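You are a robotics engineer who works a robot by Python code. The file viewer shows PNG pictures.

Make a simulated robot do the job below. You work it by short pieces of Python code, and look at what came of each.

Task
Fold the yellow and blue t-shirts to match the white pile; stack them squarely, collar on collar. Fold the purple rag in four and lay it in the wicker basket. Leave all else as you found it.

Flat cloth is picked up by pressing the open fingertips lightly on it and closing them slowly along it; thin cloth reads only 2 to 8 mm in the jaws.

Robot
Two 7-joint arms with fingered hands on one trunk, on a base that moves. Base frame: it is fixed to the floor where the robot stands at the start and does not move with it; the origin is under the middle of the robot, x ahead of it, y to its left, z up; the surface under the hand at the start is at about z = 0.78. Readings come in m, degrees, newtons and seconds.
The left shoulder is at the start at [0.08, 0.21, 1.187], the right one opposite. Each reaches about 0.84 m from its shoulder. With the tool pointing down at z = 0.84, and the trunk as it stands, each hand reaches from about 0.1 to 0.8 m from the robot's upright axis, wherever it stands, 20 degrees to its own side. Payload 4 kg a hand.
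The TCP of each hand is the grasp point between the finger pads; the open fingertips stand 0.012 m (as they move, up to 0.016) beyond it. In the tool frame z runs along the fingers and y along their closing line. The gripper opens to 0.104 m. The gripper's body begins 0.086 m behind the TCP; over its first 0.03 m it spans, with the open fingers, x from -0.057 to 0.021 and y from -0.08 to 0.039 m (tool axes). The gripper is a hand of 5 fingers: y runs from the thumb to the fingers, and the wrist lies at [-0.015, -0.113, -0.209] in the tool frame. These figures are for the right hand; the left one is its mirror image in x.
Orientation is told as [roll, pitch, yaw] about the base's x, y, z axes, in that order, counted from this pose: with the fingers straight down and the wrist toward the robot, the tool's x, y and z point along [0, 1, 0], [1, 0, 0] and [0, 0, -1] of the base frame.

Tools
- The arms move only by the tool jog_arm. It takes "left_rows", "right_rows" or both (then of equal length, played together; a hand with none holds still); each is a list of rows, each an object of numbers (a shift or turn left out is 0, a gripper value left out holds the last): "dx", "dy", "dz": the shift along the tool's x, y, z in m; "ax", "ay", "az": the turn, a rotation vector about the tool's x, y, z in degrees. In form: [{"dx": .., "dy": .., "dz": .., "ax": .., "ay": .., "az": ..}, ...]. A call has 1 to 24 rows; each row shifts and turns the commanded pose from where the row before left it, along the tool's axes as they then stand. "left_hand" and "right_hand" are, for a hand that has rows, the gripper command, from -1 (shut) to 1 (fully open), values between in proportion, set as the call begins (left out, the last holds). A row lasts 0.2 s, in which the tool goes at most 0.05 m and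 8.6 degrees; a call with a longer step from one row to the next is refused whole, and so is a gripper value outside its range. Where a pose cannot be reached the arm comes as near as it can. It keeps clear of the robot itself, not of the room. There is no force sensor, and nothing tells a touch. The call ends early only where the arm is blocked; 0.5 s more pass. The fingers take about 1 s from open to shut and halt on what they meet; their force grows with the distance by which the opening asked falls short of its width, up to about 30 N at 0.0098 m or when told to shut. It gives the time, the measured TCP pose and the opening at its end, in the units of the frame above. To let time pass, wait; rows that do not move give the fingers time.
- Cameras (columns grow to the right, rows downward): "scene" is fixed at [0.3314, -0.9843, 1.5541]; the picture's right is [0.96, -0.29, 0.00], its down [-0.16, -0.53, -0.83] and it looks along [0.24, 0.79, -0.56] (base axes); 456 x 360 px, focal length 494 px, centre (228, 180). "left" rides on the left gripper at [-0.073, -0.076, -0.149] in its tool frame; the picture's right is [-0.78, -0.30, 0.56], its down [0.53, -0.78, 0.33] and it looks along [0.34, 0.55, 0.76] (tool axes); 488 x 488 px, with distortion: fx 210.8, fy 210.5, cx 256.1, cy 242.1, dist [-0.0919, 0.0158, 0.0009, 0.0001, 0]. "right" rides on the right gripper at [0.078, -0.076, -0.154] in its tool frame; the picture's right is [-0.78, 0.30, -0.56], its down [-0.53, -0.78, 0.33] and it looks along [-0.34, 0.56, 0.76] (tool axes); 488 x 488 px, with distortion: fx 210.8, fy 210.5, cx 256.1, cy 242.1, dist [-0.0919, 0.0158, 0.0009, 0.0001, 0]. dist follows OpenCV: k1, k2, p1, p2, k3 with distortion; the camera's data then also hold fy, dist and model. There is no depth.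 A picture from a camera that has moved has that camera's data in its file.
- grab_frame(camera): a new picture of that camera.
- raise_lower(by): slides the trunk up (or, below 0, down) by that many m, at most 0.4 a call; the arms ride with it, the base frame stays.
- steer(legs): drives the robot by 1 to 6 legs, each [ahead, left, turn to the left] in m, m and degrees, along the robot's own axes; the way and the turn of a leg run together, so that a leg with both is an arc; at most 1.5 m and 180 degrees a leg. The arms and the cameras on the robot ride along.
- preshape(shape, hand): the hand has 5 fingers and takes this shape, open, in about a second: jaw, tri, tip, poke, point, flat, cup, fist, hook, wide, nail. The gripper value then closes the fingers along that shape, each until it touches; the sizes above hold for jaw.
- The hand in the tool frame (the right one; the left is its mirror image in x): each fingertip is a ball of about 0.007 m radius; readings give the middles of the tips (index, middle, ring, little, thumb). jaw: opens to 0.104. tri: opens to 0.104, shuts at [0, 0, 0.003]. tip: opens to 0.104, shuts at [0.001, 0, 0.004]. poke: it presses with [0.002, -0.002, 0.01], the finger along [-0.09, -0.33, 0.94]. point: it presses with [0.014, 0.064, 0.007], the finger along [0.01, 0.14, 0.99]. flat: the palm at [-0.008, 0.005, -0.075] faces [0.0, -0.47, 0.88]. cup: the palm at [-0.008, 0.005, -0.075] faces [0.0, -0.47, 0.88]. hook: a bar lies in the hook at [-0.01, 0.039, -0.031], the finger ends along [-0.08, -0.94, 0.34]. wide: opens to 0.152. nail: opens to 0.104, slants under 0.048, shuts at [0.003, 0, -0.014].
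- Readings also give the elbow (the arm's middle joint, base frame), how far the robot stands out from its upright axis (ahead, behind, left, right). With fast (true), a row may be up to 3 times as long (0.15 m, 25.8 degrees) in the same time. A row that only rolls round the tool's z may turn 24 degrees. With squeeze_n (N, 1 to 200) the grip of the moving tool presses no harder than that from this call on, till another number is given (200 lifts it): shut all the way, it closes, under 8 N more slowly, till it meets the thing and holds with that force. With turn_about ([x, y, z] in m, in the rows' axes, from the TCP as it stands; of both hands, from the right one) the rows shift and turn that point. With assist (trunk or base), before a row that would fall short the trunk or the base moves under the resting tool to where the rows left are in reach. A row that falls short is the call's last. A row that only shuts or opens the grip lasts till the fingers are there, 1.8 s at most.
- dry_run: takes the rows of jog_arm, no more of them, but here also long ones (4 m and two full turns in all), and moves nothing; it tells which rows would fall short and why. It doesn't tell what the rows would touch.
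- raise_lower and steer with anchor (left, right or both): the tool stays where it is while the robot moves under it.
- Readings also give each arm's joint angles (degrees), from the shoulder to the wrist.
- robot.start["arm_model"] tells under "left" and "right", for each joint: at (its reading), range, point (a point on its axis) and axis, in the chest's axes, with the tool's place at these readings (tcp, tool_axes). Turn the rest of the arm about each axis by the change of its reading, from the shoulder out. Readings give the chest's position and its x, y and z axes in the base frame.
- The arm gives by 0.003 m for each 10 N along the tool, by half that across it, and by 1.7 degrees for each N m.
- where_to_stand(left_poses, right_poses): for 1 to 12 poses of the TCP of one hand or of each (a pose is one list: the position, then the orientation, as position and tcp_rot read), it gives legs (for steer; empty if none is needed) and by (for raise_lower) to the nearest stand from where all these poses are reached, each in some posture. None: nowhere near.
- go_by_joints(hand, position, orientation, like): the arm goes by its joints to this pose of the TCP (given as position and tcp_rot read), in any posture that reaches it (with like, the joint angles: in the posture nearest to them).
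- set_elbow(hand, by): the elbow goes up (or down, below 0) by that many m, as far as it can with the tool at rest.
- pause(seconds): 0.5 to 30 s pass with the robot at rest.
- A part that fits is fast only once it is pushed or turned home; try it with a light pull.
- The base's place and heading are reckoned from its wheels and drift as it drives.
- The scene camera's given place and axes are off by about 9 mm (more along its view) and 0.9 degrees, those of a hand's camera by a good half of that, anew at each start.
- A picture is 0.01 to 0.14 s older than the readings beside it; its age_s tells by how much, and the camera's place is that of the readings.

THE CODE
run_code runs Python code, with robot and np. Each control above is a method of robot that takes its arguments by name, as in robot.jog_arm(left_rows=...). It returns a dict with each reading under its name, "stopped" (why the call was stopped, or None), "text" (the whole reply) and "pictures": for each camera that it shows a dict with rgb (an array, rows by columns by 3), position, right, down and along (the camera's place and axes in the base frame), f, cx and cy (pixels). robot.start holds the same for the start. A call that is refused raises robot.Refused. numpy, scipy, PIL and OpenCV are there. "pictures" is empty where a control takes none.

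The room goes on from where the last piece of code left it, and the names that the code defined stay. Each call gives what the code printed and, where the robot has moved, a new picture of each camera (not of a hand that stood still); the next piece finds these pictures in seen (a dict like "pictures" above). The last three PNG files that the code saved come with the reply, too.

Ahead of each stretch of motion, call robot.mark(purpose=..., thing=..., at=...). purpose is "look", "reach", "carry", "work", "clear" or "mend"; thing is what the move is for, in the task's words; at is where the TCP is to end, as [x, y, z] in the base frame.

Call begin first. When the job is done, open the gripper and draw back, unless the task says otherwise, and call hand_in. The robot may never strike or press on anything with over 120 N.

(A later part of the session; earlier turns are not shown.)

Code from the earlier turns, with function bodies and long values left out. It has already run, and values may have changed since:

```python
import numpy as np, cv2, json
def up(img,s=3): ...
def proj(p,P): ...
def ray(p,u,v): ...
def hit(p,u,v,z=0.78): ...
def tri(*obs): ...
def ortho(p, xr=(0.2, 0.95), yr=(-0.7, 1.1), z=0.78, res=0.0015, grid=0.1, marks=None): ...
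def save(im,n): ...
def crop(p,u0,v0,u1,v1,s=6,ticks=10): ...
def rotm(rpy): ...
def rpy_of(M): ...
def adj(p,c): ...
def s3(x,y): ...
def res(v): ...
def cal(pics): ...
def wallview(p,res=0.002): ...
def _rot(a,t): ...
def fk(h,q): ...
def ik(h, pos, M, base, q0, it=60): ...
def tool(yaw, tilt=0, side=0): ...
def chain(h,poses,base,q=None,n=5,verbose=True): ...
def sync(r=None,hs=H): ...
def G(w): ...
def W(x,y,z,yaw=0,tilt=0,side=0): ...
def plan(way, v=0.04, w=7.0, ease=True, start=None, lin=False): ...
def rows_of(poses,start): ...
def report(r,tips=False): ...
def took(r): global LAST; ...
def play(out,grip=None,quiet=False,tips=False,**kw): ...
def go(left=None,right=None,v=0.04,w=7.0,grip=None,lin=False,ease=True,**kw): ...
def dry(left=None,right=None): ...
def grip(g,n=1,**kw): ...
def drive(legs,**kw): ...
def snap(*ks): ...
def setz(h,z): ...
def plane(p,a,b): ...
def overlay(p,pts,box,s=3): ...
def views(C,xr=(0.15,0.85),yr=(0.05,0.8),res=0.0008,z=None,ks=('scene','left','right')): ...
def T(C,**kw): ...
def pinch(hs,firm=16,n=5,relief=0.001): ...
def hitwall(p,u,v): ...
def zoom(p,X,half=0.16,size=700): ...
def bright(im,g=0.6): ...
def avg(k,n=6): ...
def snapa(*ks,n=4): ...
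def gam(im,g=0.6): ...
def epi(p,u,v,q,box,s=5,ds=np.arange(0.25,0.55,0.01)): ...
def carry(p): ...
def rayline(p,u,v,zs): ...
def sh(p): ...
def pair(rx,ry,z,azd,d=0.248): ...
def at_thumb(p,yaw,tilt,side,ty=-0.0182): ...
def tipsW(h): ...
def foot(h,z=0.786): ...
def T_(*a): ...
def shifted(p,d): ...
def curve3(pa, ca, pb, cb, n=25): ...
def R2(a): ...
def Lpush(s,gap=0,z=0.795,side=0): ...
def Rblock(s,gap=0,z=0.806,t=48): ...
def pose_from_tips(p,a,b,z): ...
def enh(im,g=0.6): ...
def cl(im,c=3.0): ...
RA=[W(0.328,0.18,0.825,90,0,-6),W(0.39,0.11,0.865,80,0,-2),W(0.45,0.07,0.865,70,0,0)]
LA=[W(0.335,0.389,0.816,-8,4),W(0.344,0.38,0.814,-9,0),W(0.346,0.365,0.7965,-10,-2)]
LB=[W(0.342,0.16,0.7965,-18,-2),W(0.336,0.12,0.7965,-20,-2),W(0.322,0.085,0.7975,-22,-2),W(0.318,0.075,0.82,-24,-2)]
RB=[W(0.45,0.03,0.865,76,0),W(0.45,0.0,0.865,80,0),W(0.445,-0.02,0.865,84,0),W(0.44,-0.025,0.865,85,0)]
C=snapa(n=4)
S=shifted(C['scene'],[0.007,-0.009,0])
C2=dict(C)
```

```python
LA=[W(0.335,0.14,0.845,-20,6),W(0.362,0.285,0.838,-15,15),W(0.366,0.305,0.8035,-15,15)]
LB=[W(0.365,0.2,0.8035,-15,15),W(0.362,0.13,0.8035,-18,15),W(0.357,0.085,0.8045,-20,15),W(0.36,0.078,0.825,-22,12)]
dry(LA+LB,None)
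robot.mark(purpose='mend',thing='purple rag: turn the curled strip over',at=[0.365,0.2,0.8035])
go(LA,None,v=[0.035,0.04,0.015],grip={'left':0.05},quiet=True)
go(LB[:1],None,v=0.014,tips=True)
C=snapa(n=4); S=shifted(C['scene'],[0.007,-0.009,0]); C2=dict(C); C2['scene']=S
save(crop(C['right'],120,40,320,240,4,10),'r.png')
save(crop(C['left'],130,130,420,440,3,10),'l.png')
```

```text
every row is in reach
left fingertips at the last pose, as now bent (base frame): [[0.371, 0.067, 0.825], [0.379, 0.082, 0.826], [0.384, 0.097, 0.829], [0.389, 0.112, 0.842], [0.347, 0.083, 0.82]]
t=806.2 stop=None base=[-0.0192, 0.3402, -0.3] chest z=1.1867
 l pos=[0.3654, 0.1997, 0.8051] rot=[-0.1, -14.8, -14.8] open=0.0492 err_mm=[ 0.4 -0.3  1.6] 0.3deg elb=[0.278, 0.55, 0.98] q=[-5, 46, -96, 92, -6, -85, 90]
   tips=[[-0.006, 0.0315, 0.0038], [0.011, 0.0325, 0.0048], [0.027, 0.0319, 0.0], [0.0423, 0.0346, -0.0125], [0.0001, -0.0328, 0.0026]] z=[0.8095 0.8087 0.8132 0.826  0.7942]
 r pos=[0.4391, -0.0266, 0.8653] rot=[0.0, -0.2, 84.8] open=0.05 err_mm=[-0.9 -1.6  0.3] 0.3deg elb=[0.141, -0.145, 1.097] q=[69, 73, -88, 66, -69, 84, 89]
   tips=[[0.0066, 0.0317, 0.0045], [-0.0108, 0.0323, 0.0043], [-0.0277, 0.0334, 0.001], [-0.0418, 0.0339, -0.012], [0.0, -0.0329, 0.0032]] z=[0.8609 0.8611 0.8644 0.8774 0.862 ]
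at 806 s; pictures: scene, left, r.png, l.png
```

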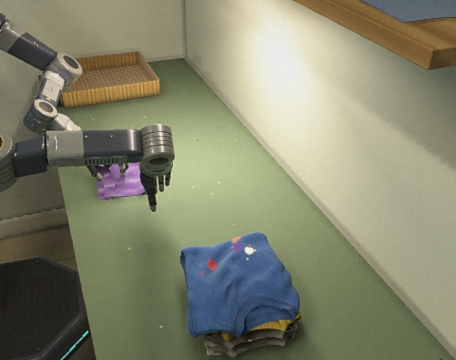

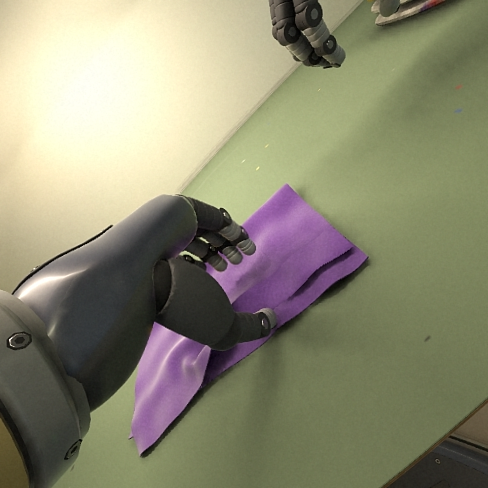

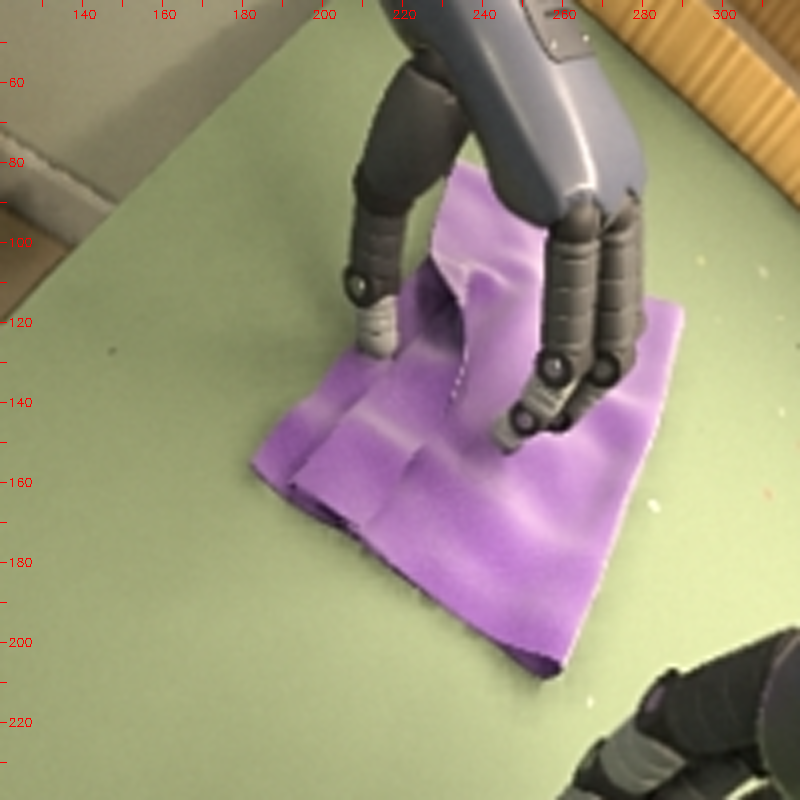

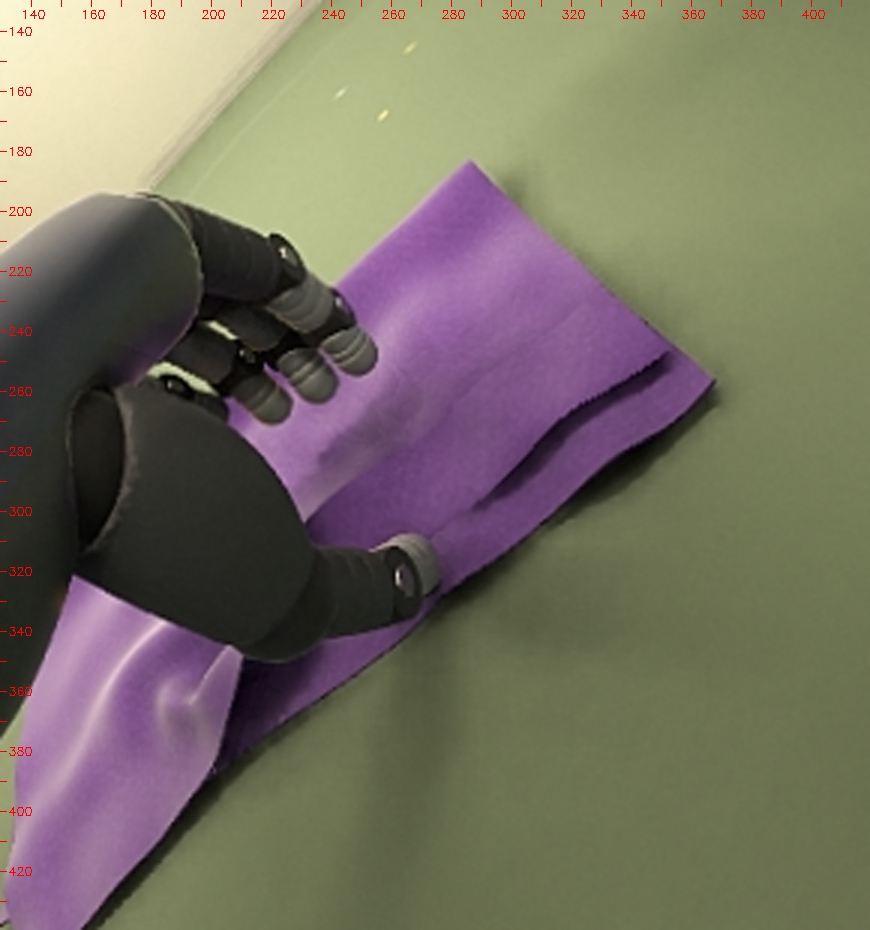

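```python
LA=[W(0.358,0.21,0.832,-14,10),W(0.331,0.295,0.83,-10,-3),W(0.329,0.30,0.7985,-10,-5)]
LB=[W(0.328,0.165,0.7985,-10,-5)]
dry(LA+LB+[W(0.315,0.165,0.804,-10,-5),W(0.295,0.165,0.80,-10,-5),W(0.283,0.165,0.802,-10,-5)],None)
robot.mark(purpose='mend',thing='purple rag: turn the curled strip over',at=[0.328,0.165,0.7985])
go(LA,None,v=[0.025,0.04,0.015],quiet=True)
go(LB,None,v=0.014,tips=True)
C=snapa(n=4); S=shifted(C['scene'],[0.007,-0.009,0]); C2=dict(C); C2['scene']=S
save(crop(C['right'],120,40,320,240,4,10),'r.png')
save(crop(C['left'],110,160,400,470,3,10),'l.png')
```

```text
every row is in reach
left fingertips at the last pose, as now bent (base frame): [[0.313, 0.153, 0.797], [0.316, 0.17, 0.797], [0.319, 0.186, 0.801], [0.325, 0.2, 0.813], [0.251, 0.17, 0.804]]
t=810.6 stop=None base=[-0.0192, 0.3402, -0.3] chest z=1.1871
 l pos=[0.3278, 0.1648, 0.7998] rot=[0.0, 5.1, -9.8] open=0.0492 err_mm=[-0.2 -0.2  1.3] 0.2deg elb=[0.279, 0.493, 0.989] q=[-19, 50, -79, 82, 16, -90, 85]
   tips=[[-0.006, 0.0315, 0.0038], [0.011, 0.0325, 0.0048], [0.027, 0.0319, 0.0], [0.0423, 0.0346, -0.0125], [0.0001, -0.0328, 0.0026]] z=[0.7932 0.7921 0.797  0.8092 0.8001]
 r pos=[0.439, -0.0266, 0.8653] rot=[0.0, -0.2, 84.8] open=0.05 err_mm=[-1.  -1.6  0.3] 0.3deg elb=[0.141, -0.145, 1.097] q=[69, 73, -88, 66, -69, 84, 89]
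   tips=[[0.0066, 0.0317, 0.0045], [-0.0108, 0.0323, 0.0043], [-0.0277, 0.0334, 0.001], [-0.0418, 0.0339, -0.012], [0.0, -0.0329, 0.0032]] z=[0.8609 0.8611 0.8644 0.8774 0.862 ]
at 811 s; pictures: scene, left, r.png, l.png
```

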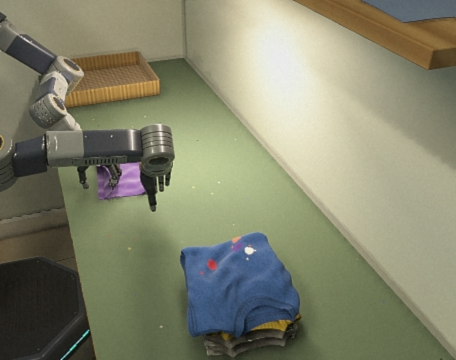

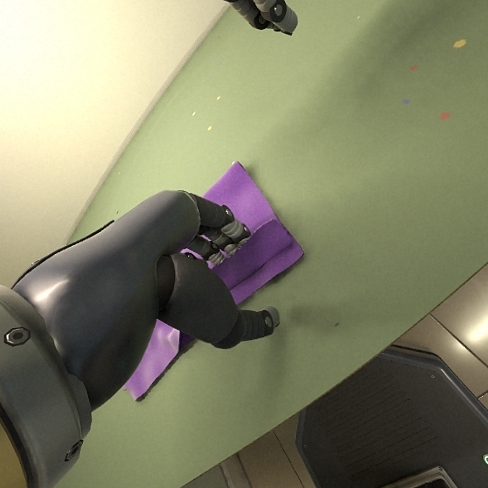

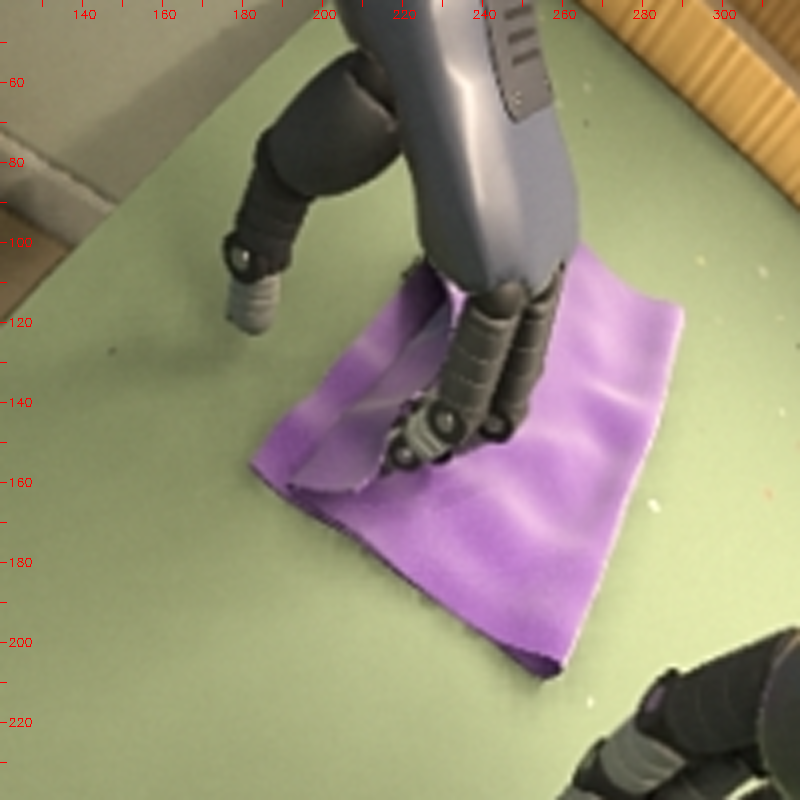

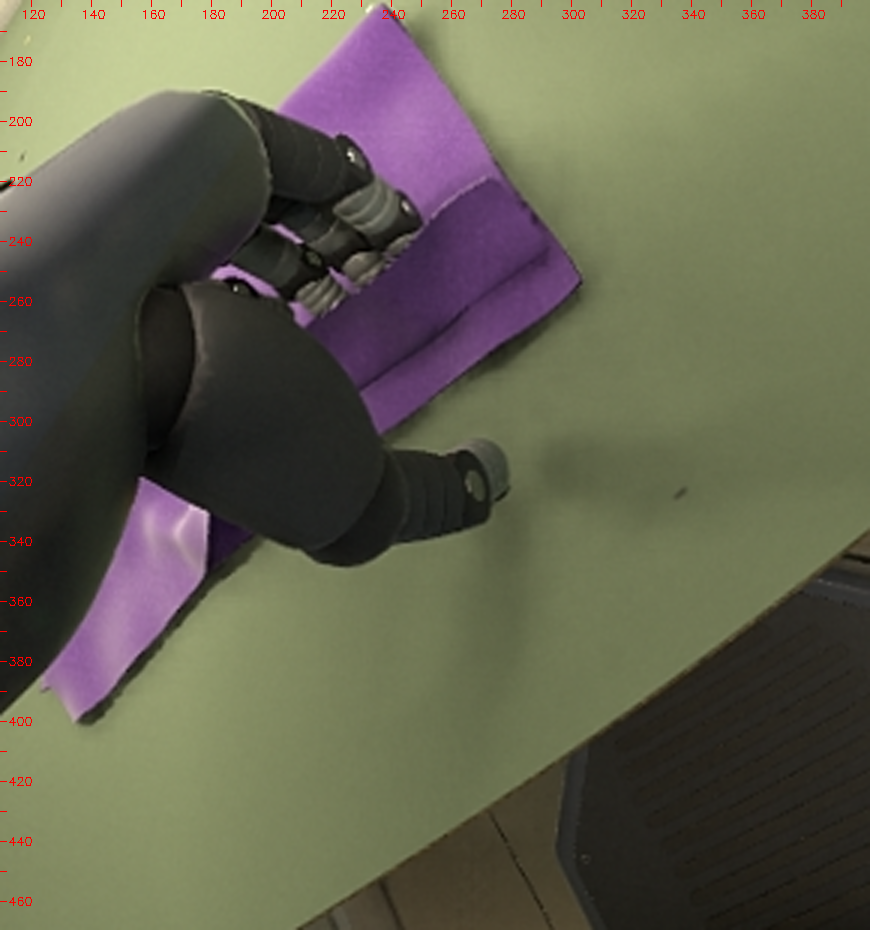

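```python
LB=[W(0.316,0.166,0.8015,-10,-3),W(0.302,0.167,0.8015,-10,-2),W(0.291,0.167,0.7985,-10,-3)]
robot.mark(purpose='mend',thing='purple rag: turn the curled strip over',at=[0.291,0.167,0.7985])
go(LB,None,v=0.007,tips=True)
C=snapa(n=4); S=shifted(C['scene'],[0.007,-0.009,0]); C2=dict(C); C2['scene']=S
save(crop(C['right'],120,40,320,240,4,10),'r.png')
save(crop(C['left'],90,140,380,450,3,10),'l.png')
```

```text
t=812.3 stop=None base=[-0.0192, 0.3402, -0.3] chest z=1.188
 l pos=[0.2905, 0.1667, 0.8003] rot=[0.0, 2.9, -9.7] open=0.0492 err_mm=[-0.5 -0.3  1.8] 0.3deg elb=[0.271, 0.488, 0.983] q=[-21, 47, -82, 86, 13, -95, 91]
   tips=[[-0.006, 0.0315, 0.0038], [0.011, 0.0325, 0.0048], [0.027, 0.0319, 0.0], [0.0423, 0.0346, -0.0125], [0.0001, -0.0328, 0.0026]] z=[0.7949 0.7939 0.7987 0.811  0.7994]
 r pos=[0.439, -0.0265, 0.8653] rot=[0.0, -0.2, 84.8] open=0.05 err_mm=[-1.  -1.5  0.3] 0.3deg elb=[0.142, -0.144, 1.098] q=[69, 73, -88, 66, -69, 84, 89]
   tips=[[0.0066, 0.0317, 0.0045], [-0.0108, 0.0323, 0.0043], [-0.0277, 0.0334, 0.001], [-0.0418, 0.0339, -0.012], [0.0, -0.0329, 0.0032]] z=[0.8609 0.8611 0.8644 0.8774 0.862 ]
at 812 s; pictures: scene, left, r.png, l.png
```

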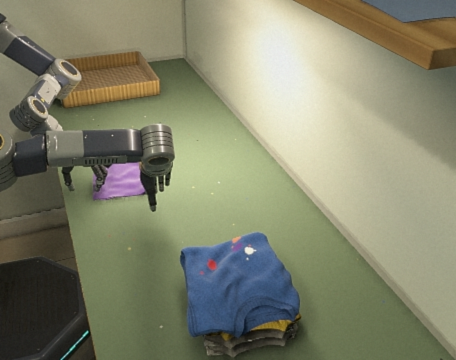

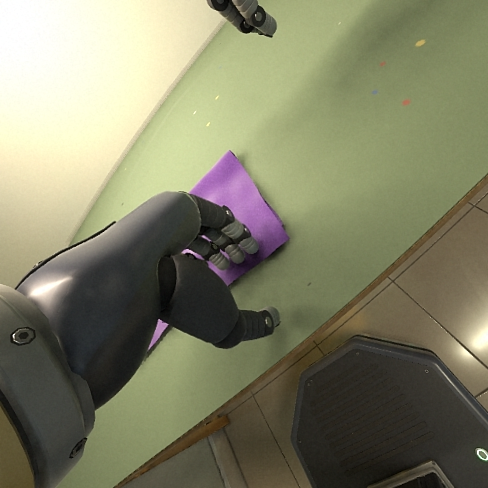

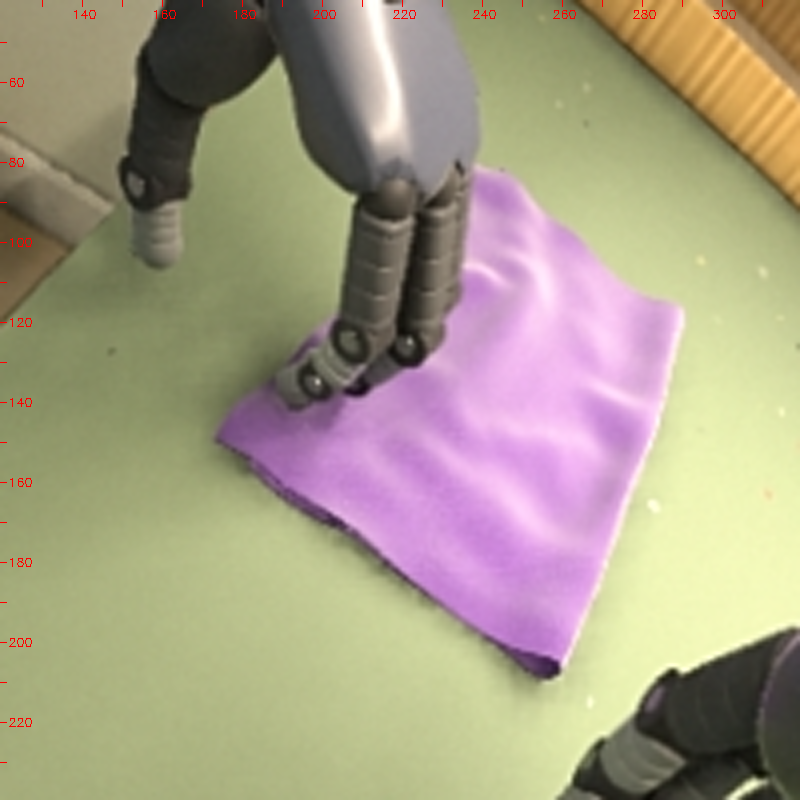

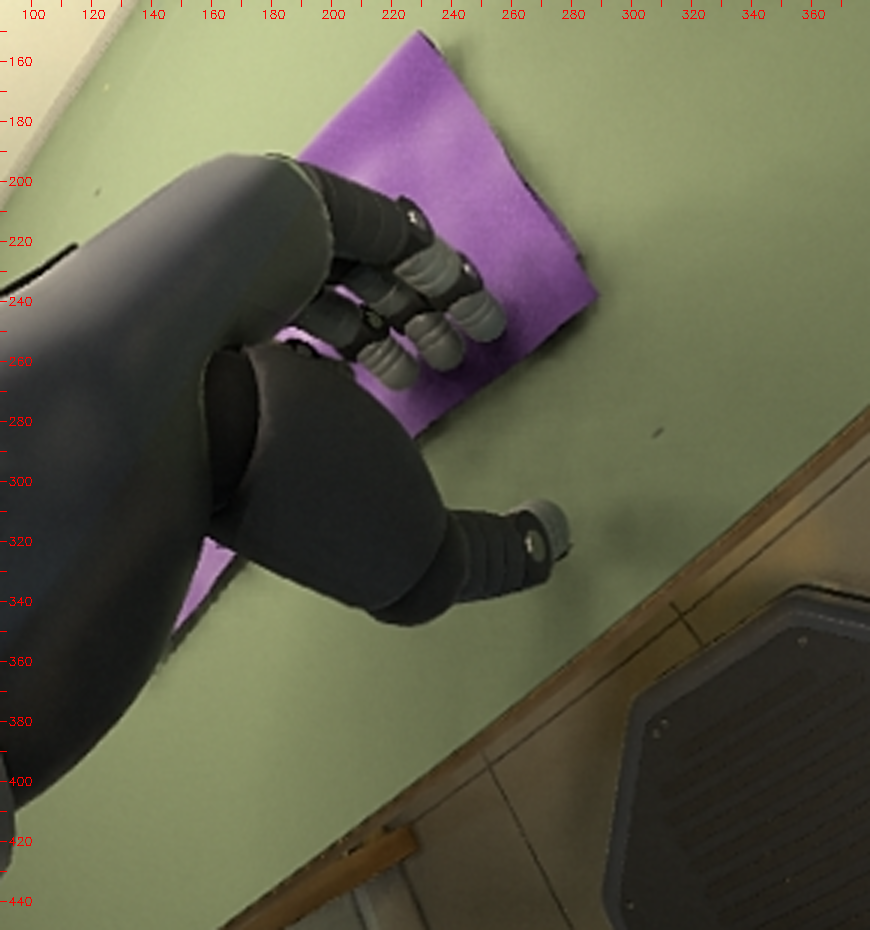

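```python
print('A',T(C,l=(289,238),r=(173,149)))
print('closed top',T(C,l=(229,150),r=(260,205)),'closed bottom',T(C,l=(236,156),r=(256,209)))
print('far closed',hit(C['right'],290,117,0.785),hit(C['right'],290,117,0.797))
save(ortho(C['right'],(0.28,0.50),(0.08,0.44),0.785,0.0003,0.02),'o2.png')
save(ortho(C['left'],(0.28,0.50),(0.08,0.44),0.785,0.0003,0.02),'o.png')
save(cl(crop(C['right'],165,135,275,220,8,10),2),'r.png')
```

```text
A (array([0.3097, 0.1241, 0.7818]), [0.0015, 0.0015])
closed top (array([0.4538, 0.111 , 0.7964]), [0.001, 0.001]) closed bottom (array([0.4545, 0.1108, 0.7831]), [0.0019, 0.0019])
far closed [0.46947709 0.42835852 0.785     ] [0.46353239 0.40108177 0.797     ]
at 812 s; pictures: o2.png, o.png, r.png
```

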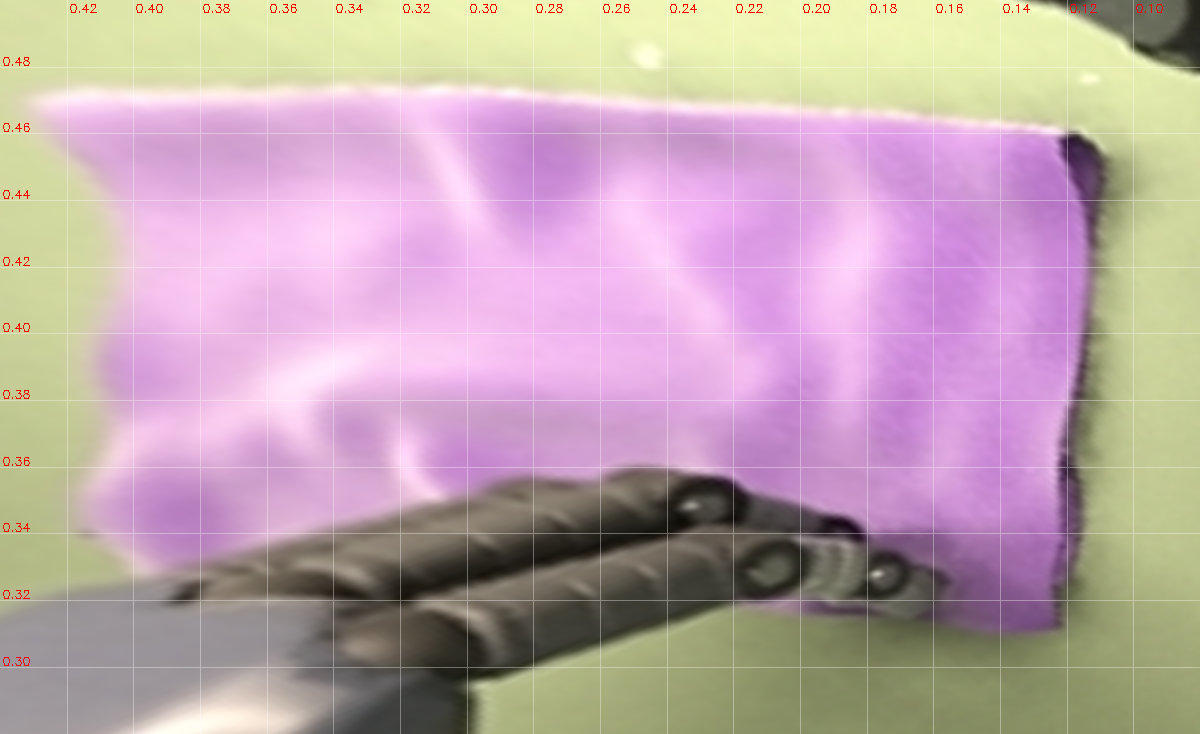

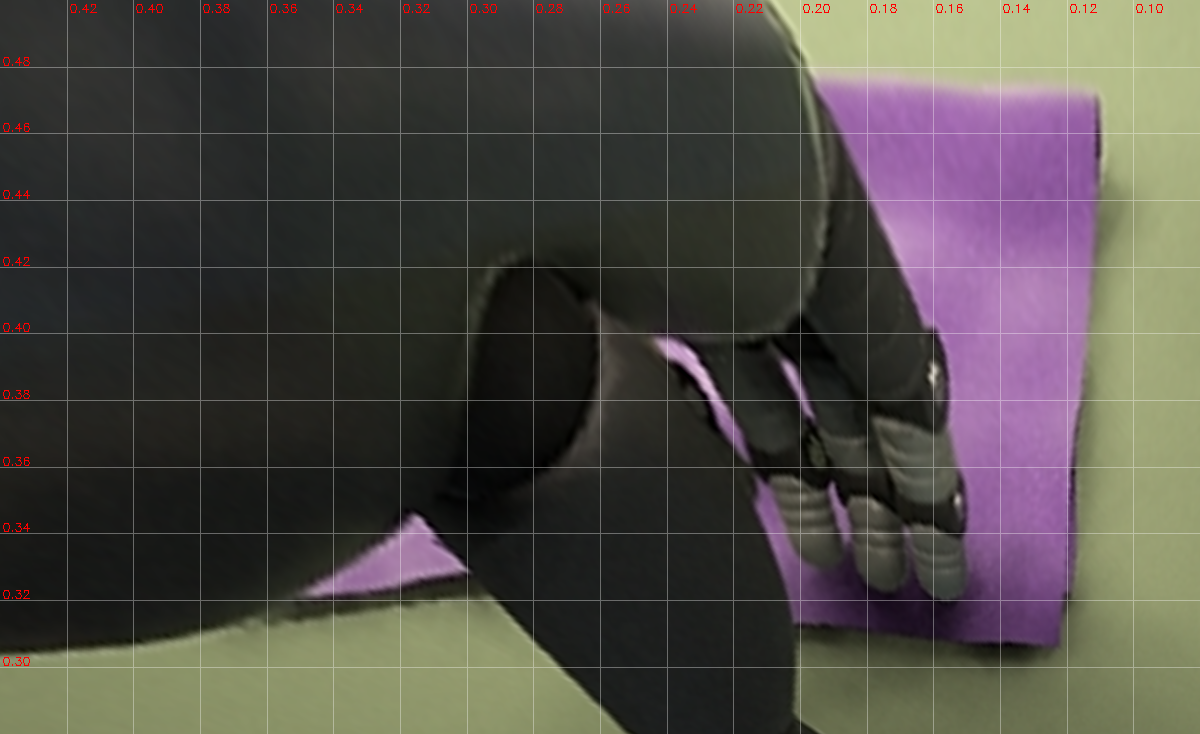

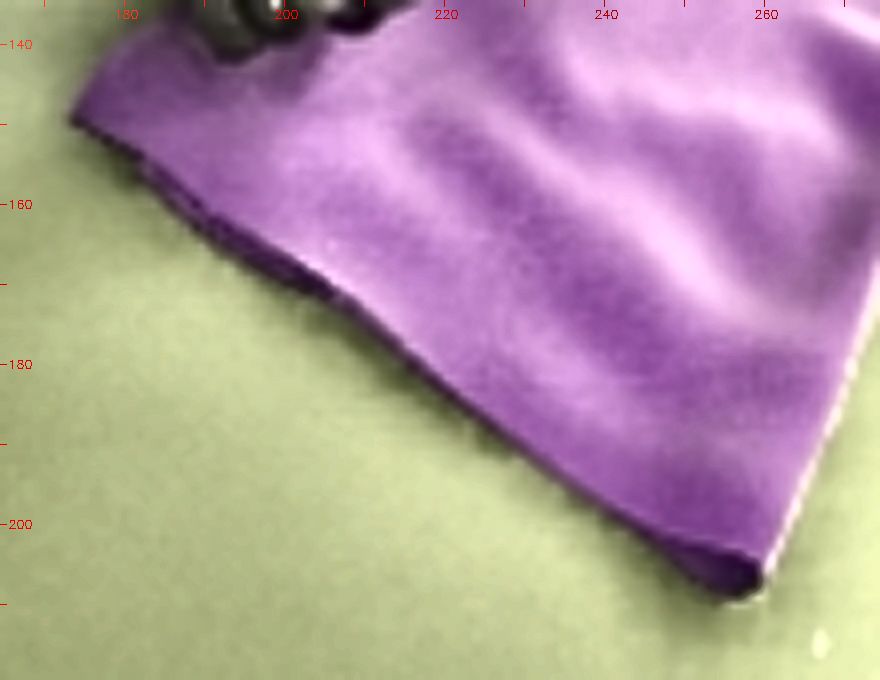

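```python
ty=np.array([np.cos(np.radians(-48)),np.sin(np.radians(-48))]); tx=np.array([-ty[1],ty[0]])
K=np.array([0.458,0.111]); Pc=K-0.012*ty-0.000*tx; print(Pc)
LA=[W(0.292,0.167,0.825,-12,-2),W(0.38,0.145,0.85,-32,0),W(Pc[0],Pc[1],0.822,-48,0)]
RA=[W(0.43,-0.027,0.863,86,2),W(0.385,-0.015,0.855,88,8),W(0.35,0.0,0.84,90,14)]
dry(LA+[W(Pc[0],Pc[1],0.791,-48,0),W(0.45,0.155,0.875,-60,0)],RA+[RA[-1]]*2)
# whole fold, to test
LF=[W(0.45,0.155,0.875,-60,0),W(0.452,0.25,0.895,-88,8),W(0.453,0.33,0.85,-108,16),W(0.452,0.38,0.805,-120,18)]
RF=[W(0.345,0.14,0.80,90,20,-15),W(0.345,0.25,0.885,90,0),W(0.348,0.32,0.85,90,-12),W(0.35,0.37,0.805,90,-18)]
dry(LA+LF,RA+RF)
```

```text
[0.44997043 0.11991774]
every row is in reach
left fingertips at the last pose, as now bent (base frame): [[0.461, 0.124, 0.873], [0.475, 0.133, 0.873], [0.489, 0.141, 0.877], [0.503, 0.147, 0.889], [0.433, 0.183, 0.874]]
right fingertips at the last pose, as now bent (base frame): [[0.343, 0.031, 0.844], [0.36, 0.031, 0.844], [0.377, 0.031, 0.847], [0.391, 0.029, 0.86], [0.349, -0.032, 0.829]]
every row is in reach
left fingertips at the last pose, as now bent (base frame): [[0.431, 0.355, 0.812], [0.445, 0.347, 0.812], [0.46, 0.34, 0.816], [0.474, 0.334, 0.828], [0.467, 0.406, 0.793]]
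right fingertips at the last pose, as now bent (base frame): [[0.345, 0.399, 0.791], [0.362, 0.398, 0.791], [0.379, 0.4, 0.794], [0.393, 0.405, 0.806], [0.35, 0.337, 0.812]]
at 812 s; pictures: scene
```

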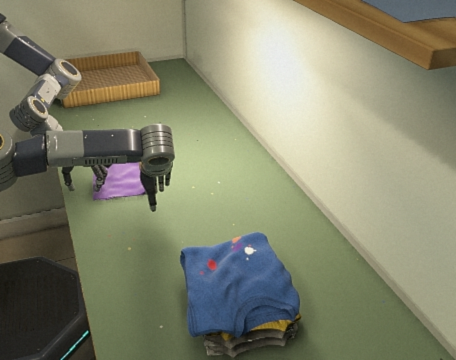

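```python
robot.mark(purpose='reach',thing='purple rag: the closed corner of its right end',at=[float(Pc[0]),float(Pc[1]),0.822])
go(LA,RA,v=[0.02,0.04,0.03],w=7,grip={'left':0.036,'right':0.04},tips=True)
C=snapa(n=4); S=shifted(C['scene'],[0.007,-0.009,0]); C2=dict(C); C2['scene']=S
save(crop(C['right'],200,60,440,300,4,10),'r.png')
save(crop(C['left'],180,180,488,488,3,10),'l.png')
save(ortho(C['left'],(0.28,0.50),(0.06,0.42),0.785,0.0003,0.02),'o.png')
```

```text
t=814.4 stop=None base=[-0.0192, 0.3402, -0.3] chest z=1.1863
 l pos=[0.4499, 0.1199, 0.8235] rot=[-0.1, 0.1, -47.9] open=0.0366 err_mm=[-0.1 -0.   1.5] 0.2deg elb=[0.318, 0.509, 1.037] q=[-13, 61, -77, 64, 40, -55, 33]
   tips=[[-0.0064, 0.0248, 0.0041], [0.0111, 0.0257, 0.0042], [0.0277, 0.0258, 0.0001], [0.0415, 0.0269, -0.0113], [0.0001, -0.027, 0.0029]] z=[0.8194 0.8192 0.8233 0.8347 0.8206]
 r pos=[0.3489, -0.0009, 0.8399] rot=[-0.3, -14.1, 89.9] open=0.0407 err_mm=[-1.1 -0.9 -0.1] 0.4deg elb=[0.062, -0.137, 1.048] q=[84, 62, -91, 75, -66, 91, 79]
   tips=[[0.0057, 0.0267, 0.0047], [-0.0107, 0.0272, 0.0034], [-0.0279, 0.0282, 0.0003], [-0.0422, 0.0296, -0.012], [0.001, -0.028, 0.0033]] z=[0.8418 0.8433 0.8466 0.859  0.8299]
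at 814 s; pictures: scene, right, left, r.png, l.png, o.png
```

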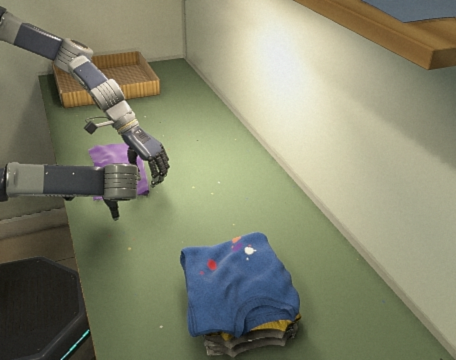

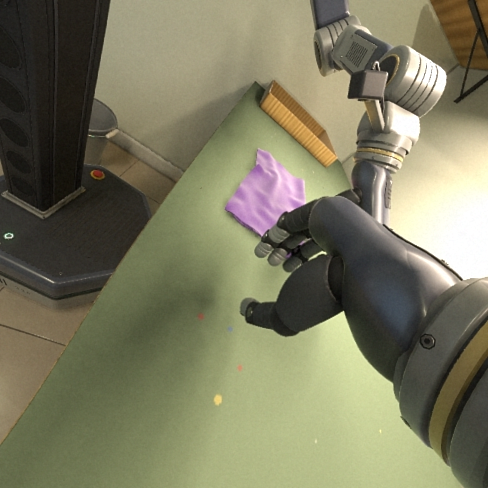

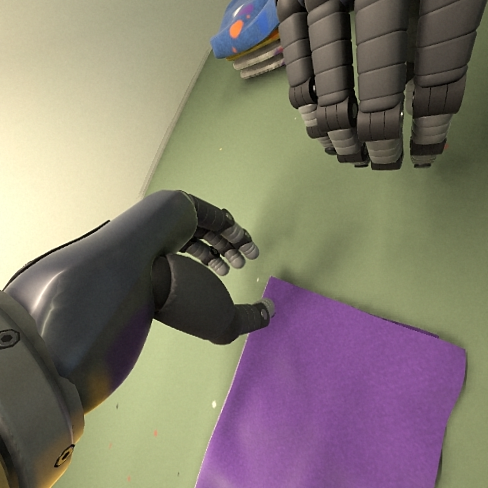

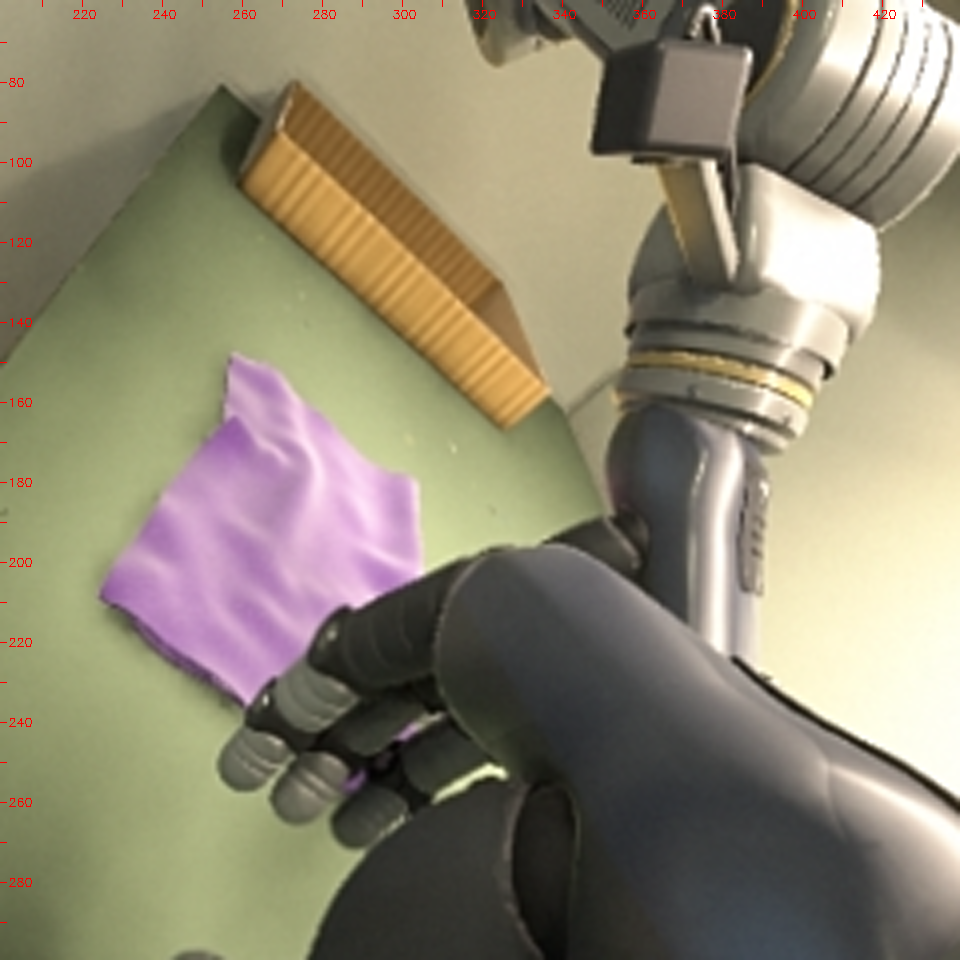

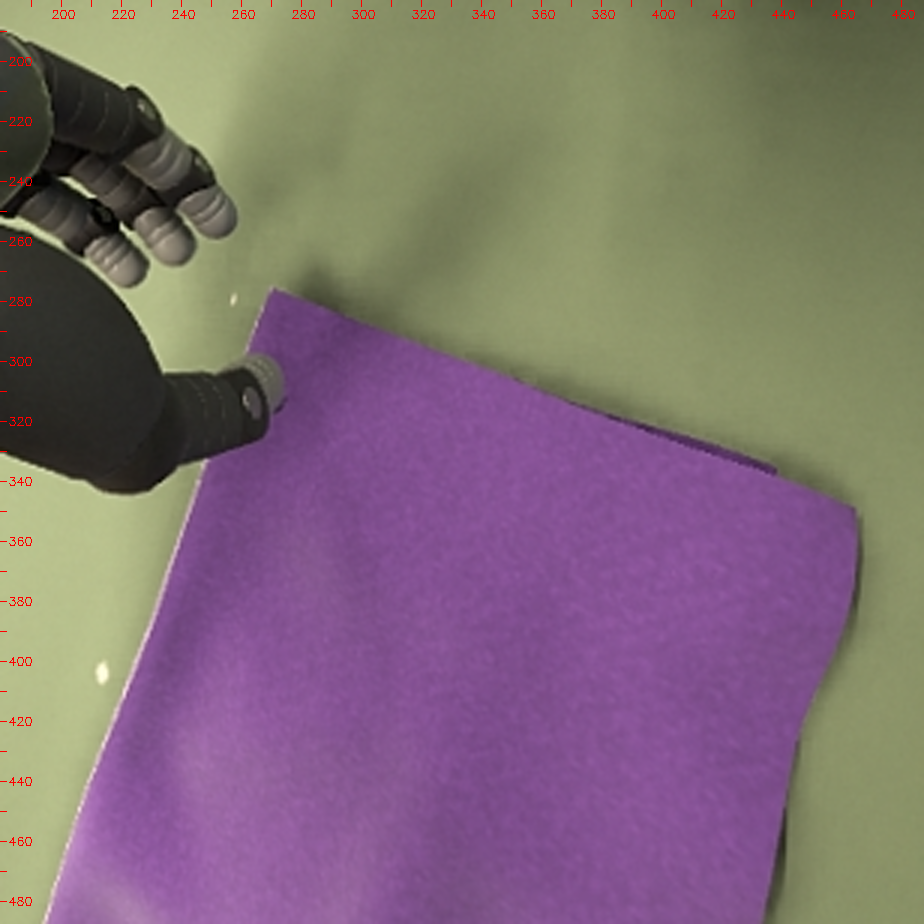

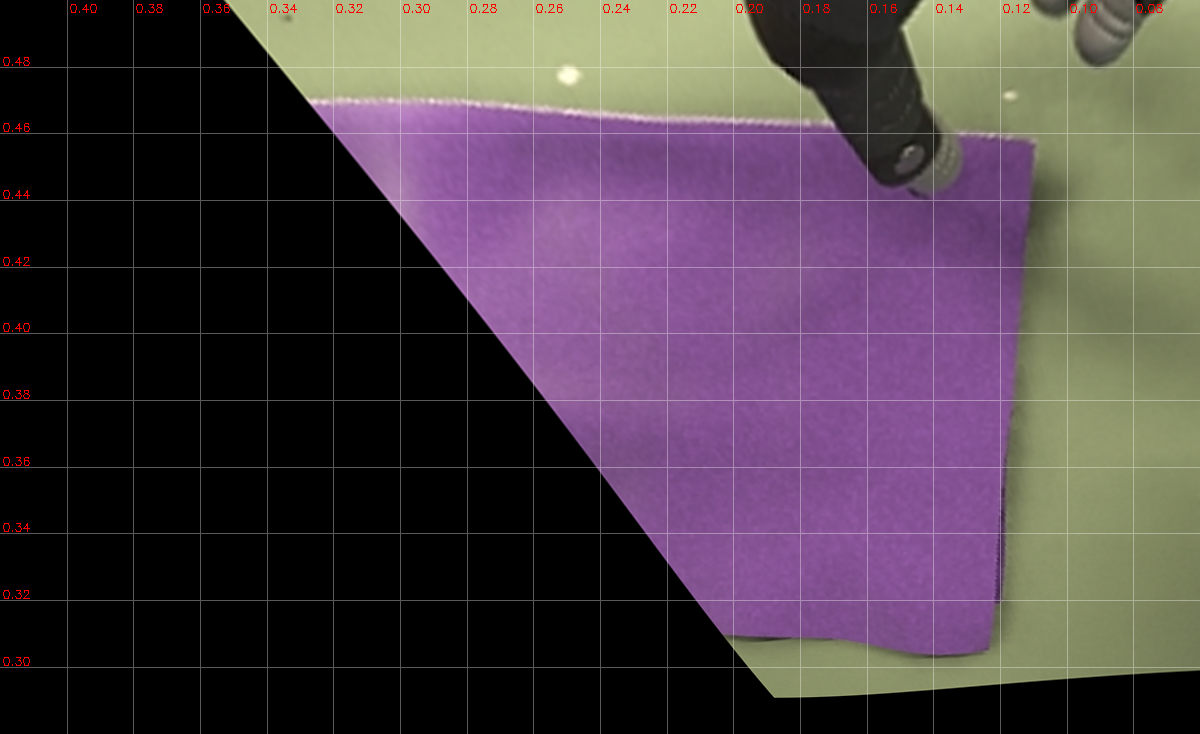

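```python
K=hit(C['left'],270.5,276,0.796)[:2]; print(K)
Pc=K-0.016*ty-0.001*tx; print(Pc)
PL=W(Pc[0],Pc[1],0.7918,-48,-3)
robot.mark(purpose='reach',thing='purple rag: pinch the closed corner',at=[float(Pc[0]),float(Pc[1]),0.792])
go([W(Pc[0]+0.001,Pc[1]-0.001,0.808,-48,-2),PL],None,v=[0.012,0.008],grip={'left':0.046},tips=True)
C=snapa('left',n=3); save(crop(C['left'],180,180,380,380,4,10),'l0.png')
play({'left':[PL]*7},{'left':0},squeeze_n=7.5,tips=True)
C=snapa(n=4)
save(crop(C['left'],180,180,488,420,3,10),'l.png')
save(crop(C['scene'],85,130,180,215,10,10),'s.png')
```

```text
[0.45007745 0.1107947 ]
[0.43862821 0.12201589]
t=815.6 stop=None base=[-0.0192, 0.3402, -0.3] chest z=1.1875
 l pos=[0.4387, 0.1212, 0.7935] rot=[-0.2, 2.8, -47.9] open=0.0451 err_mm=[ 0.1 -0.8  1.7] 0.3deg elb=[0.312, 0.502, 1.031] q=[-15, 59, -79, 60, 40, -54, 33]
   tips=[[-0.0065, 0.0298, 0.0043], [0.0112, 0.0298, 0.004], [0.0271, 0.0315, -0.0001], [0.0432, 0.032, -0.0123], [-0.0004, -0.0314, 0.0035]] z=[0.7878 0.788  0.792  0.8041 0.7915]
 r pos=[0.3491, -0.001, 0.8399] rot=[-0.2, -14.1, 89.9] open=0.0407 err_mm=[-0.9 -1.  -0.1] 0.3deg elb=[0.062, -0.137, 1.049] q=[84, 62, -91, 75, -66, 91, 79]
   tips=[[0.0057, 0.0267, 0.0047], [-0.0107, 0.0272, 0.0034], [-0.0279, 0.0282, 0.0003], [-0.0422, 0.0296, -0.012], [0.001, -0.028, 0.0033]] z=[0.8418 0.8433 0.8466 0.8589 0.8299]
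t=818.0 stop=None base=[-0.0192, 0.3402, -0.3] chest z=1.1876
 l pos=[0.4389, 0.1218, 0.7935] rot=[-0.2, 2.8, -47.9] open=0.0 err_mm=[ 0.3 -0.2  1.7] 0.3deg elb=[0.312, 0.503, 1.031] q=[-15, 59, -79, 60, 40, -54, 33]
   tips=[[-0.0064, 0.0034, 0.0035], [0.0129, 0.0024, 0.0049], [0.0279, 0.0004, 0.0006], [0.0431, 0.0023, -0.0121], [0.0002, -0.0103, 0.0035]] z=[0.7899 0.7884 0.7928 0.8053 0.7905]
 r pos=[0.349, -0.0009, 0.84] rot=[-0.2, -14.1, 89.9] open=0.0407 err_mm=[-1.  -0.9  0. ] 0.3deg elb=[0.062, -0.137, 1.049] q=[84, 62, -91, 75, -66, 91, 79]
   tips=[[0.0057, 0.0267, 0.0047], [-0.0107, 0.0272, 0.0034], [-0.0279, 0.0282, 0.0003], [-0.0422, 0.0296, -0.012], [0.001, -0.028, 0.0033]] z=[0.8419 0.8434 0.8467 0.859  0.83  ]
at 818 s; pictures: scene, left, l0.png, l.png, s.png
```

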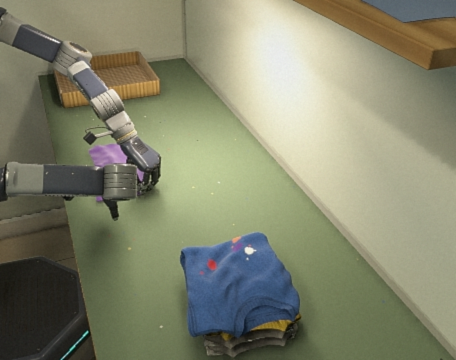

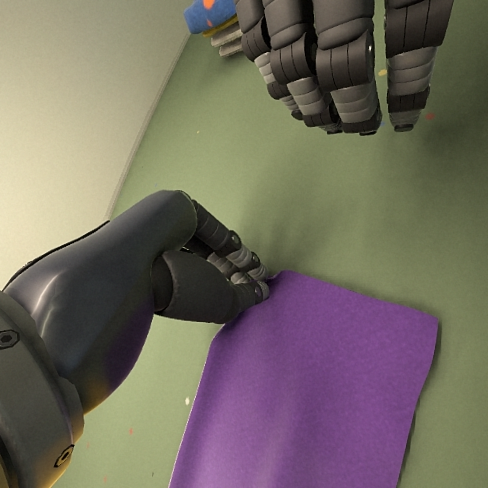

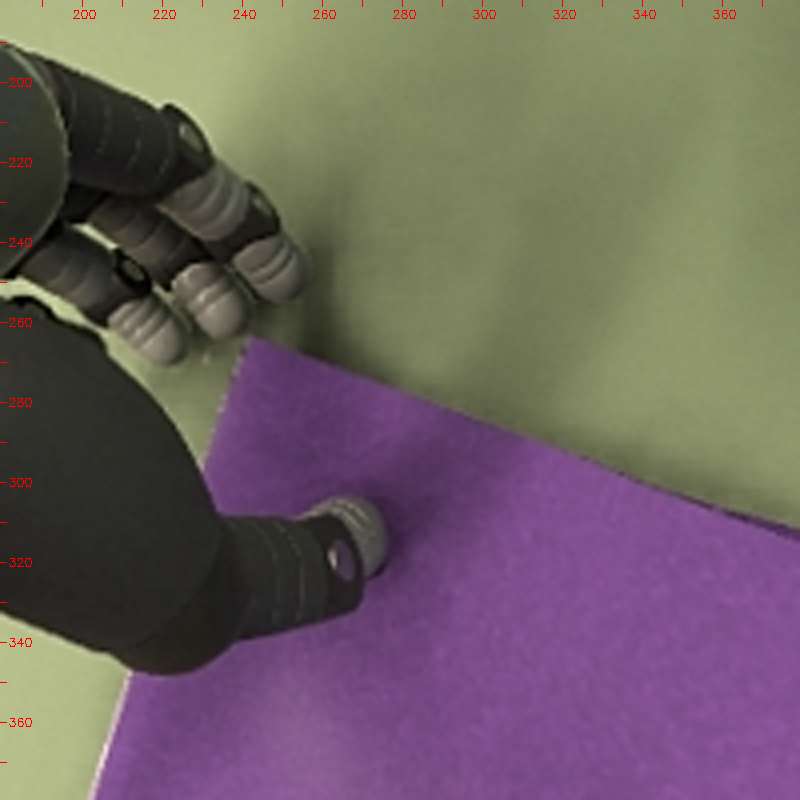

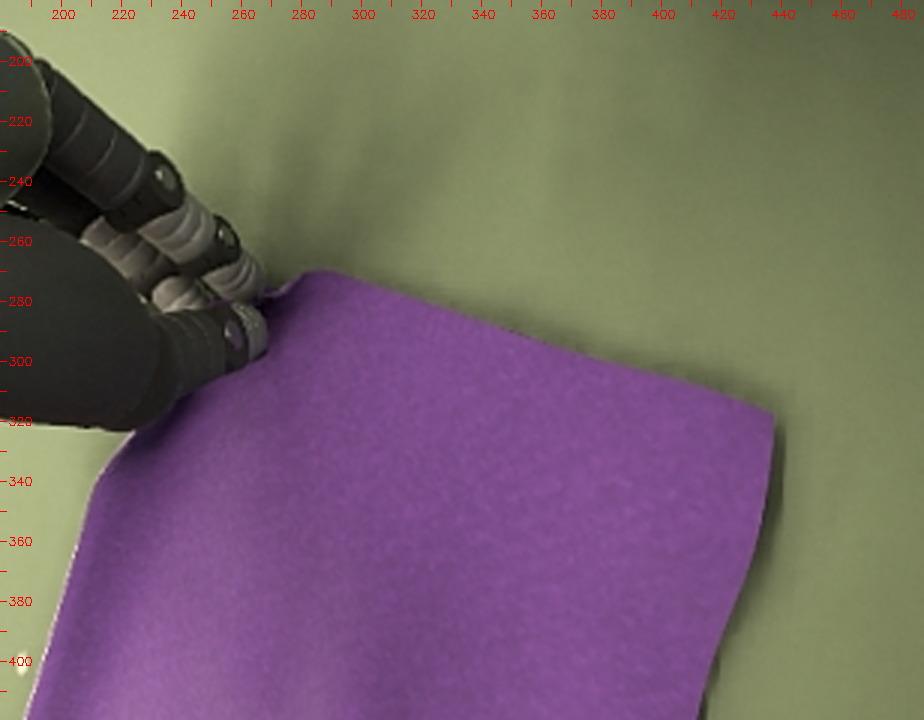

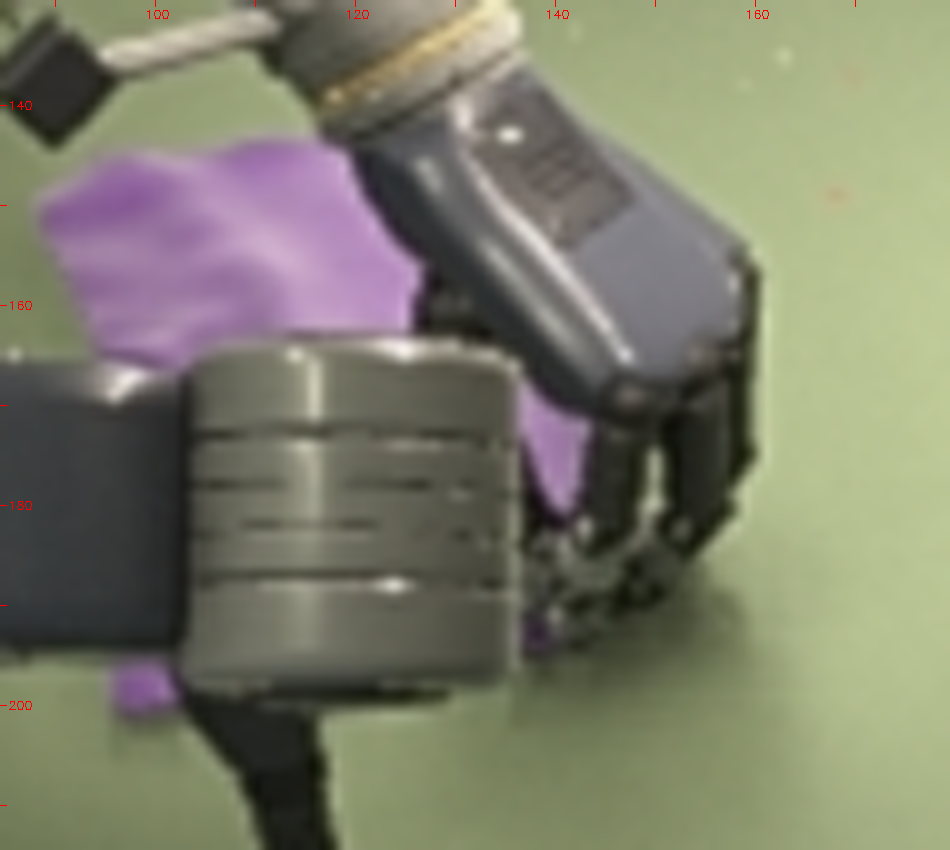

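```python
robot.mark(purpose='work',thing='purple rag: second fold, lift the closed corner',at=[0.437,0.142,0.855])
go([W(0.438,0.127,0.82,-50,-2),W(0.437,0.142,0.855,-58,0)],None,v=0.012,grip={'left':0},squeeze_n=13,tips=True)
C=snapa(n=4)
save(crop(C['left'],180,180,488,488,3,10),'l.png')
save(crop(C['right'],200,120,380,300,5,10),'r.png')
save(crop(C['scene'],85,130,180,215,10,10),'s.png')
```

```text
t=819.8 stop=None base=[-0.0192, 0.3402, -0.3] chest z=1.1873
 l pos=[0.4371, 0.1415, 0.8563] rot=[0.1, -0.1, -58.0] open=0.0 err_mm=[ 0.1 -0.5  1.3] 0.1deg elb=[0.326, 0.541, 1.047] q=[-6, 63, -78, 72, 48, -57, 20]
   tips=[[-0.0051, 0.0018, 0.0034], [0.01, 0.002, 0.0045], [0.0279, 0.0004, 0.0006], [0.0431, 0.0023, -0.0121], [0.0002, -0.0103, 0.0035]] z=[0.8529 0.8518 0.8557 0.8685 0.8528]
 r pos=[0.3493, -0.0007, 0.84] rot=[-0.2, -14.1, 89.9] open=0.0407 err_mm=[-0.7 -0.7  0. ] 0.3deg elb=[0.063, -0.137, 1.049] q=[84, 62, -91, 75, -66, 91, 79]
   tips=[[0.0057, 0.0267, 0.0047], [-0.0107, 0.0272, 0.0034], [-0.0279, 0.0282, 0.0003], [-0.0422, 0.0296, -0.012], [0.001, -0.028, 0.0033]] z=[0.8419 0.8434 0.8467 0.859  0.83  ]
at 820 s; pictures: scene, left, l.png, r.png, s.png
```

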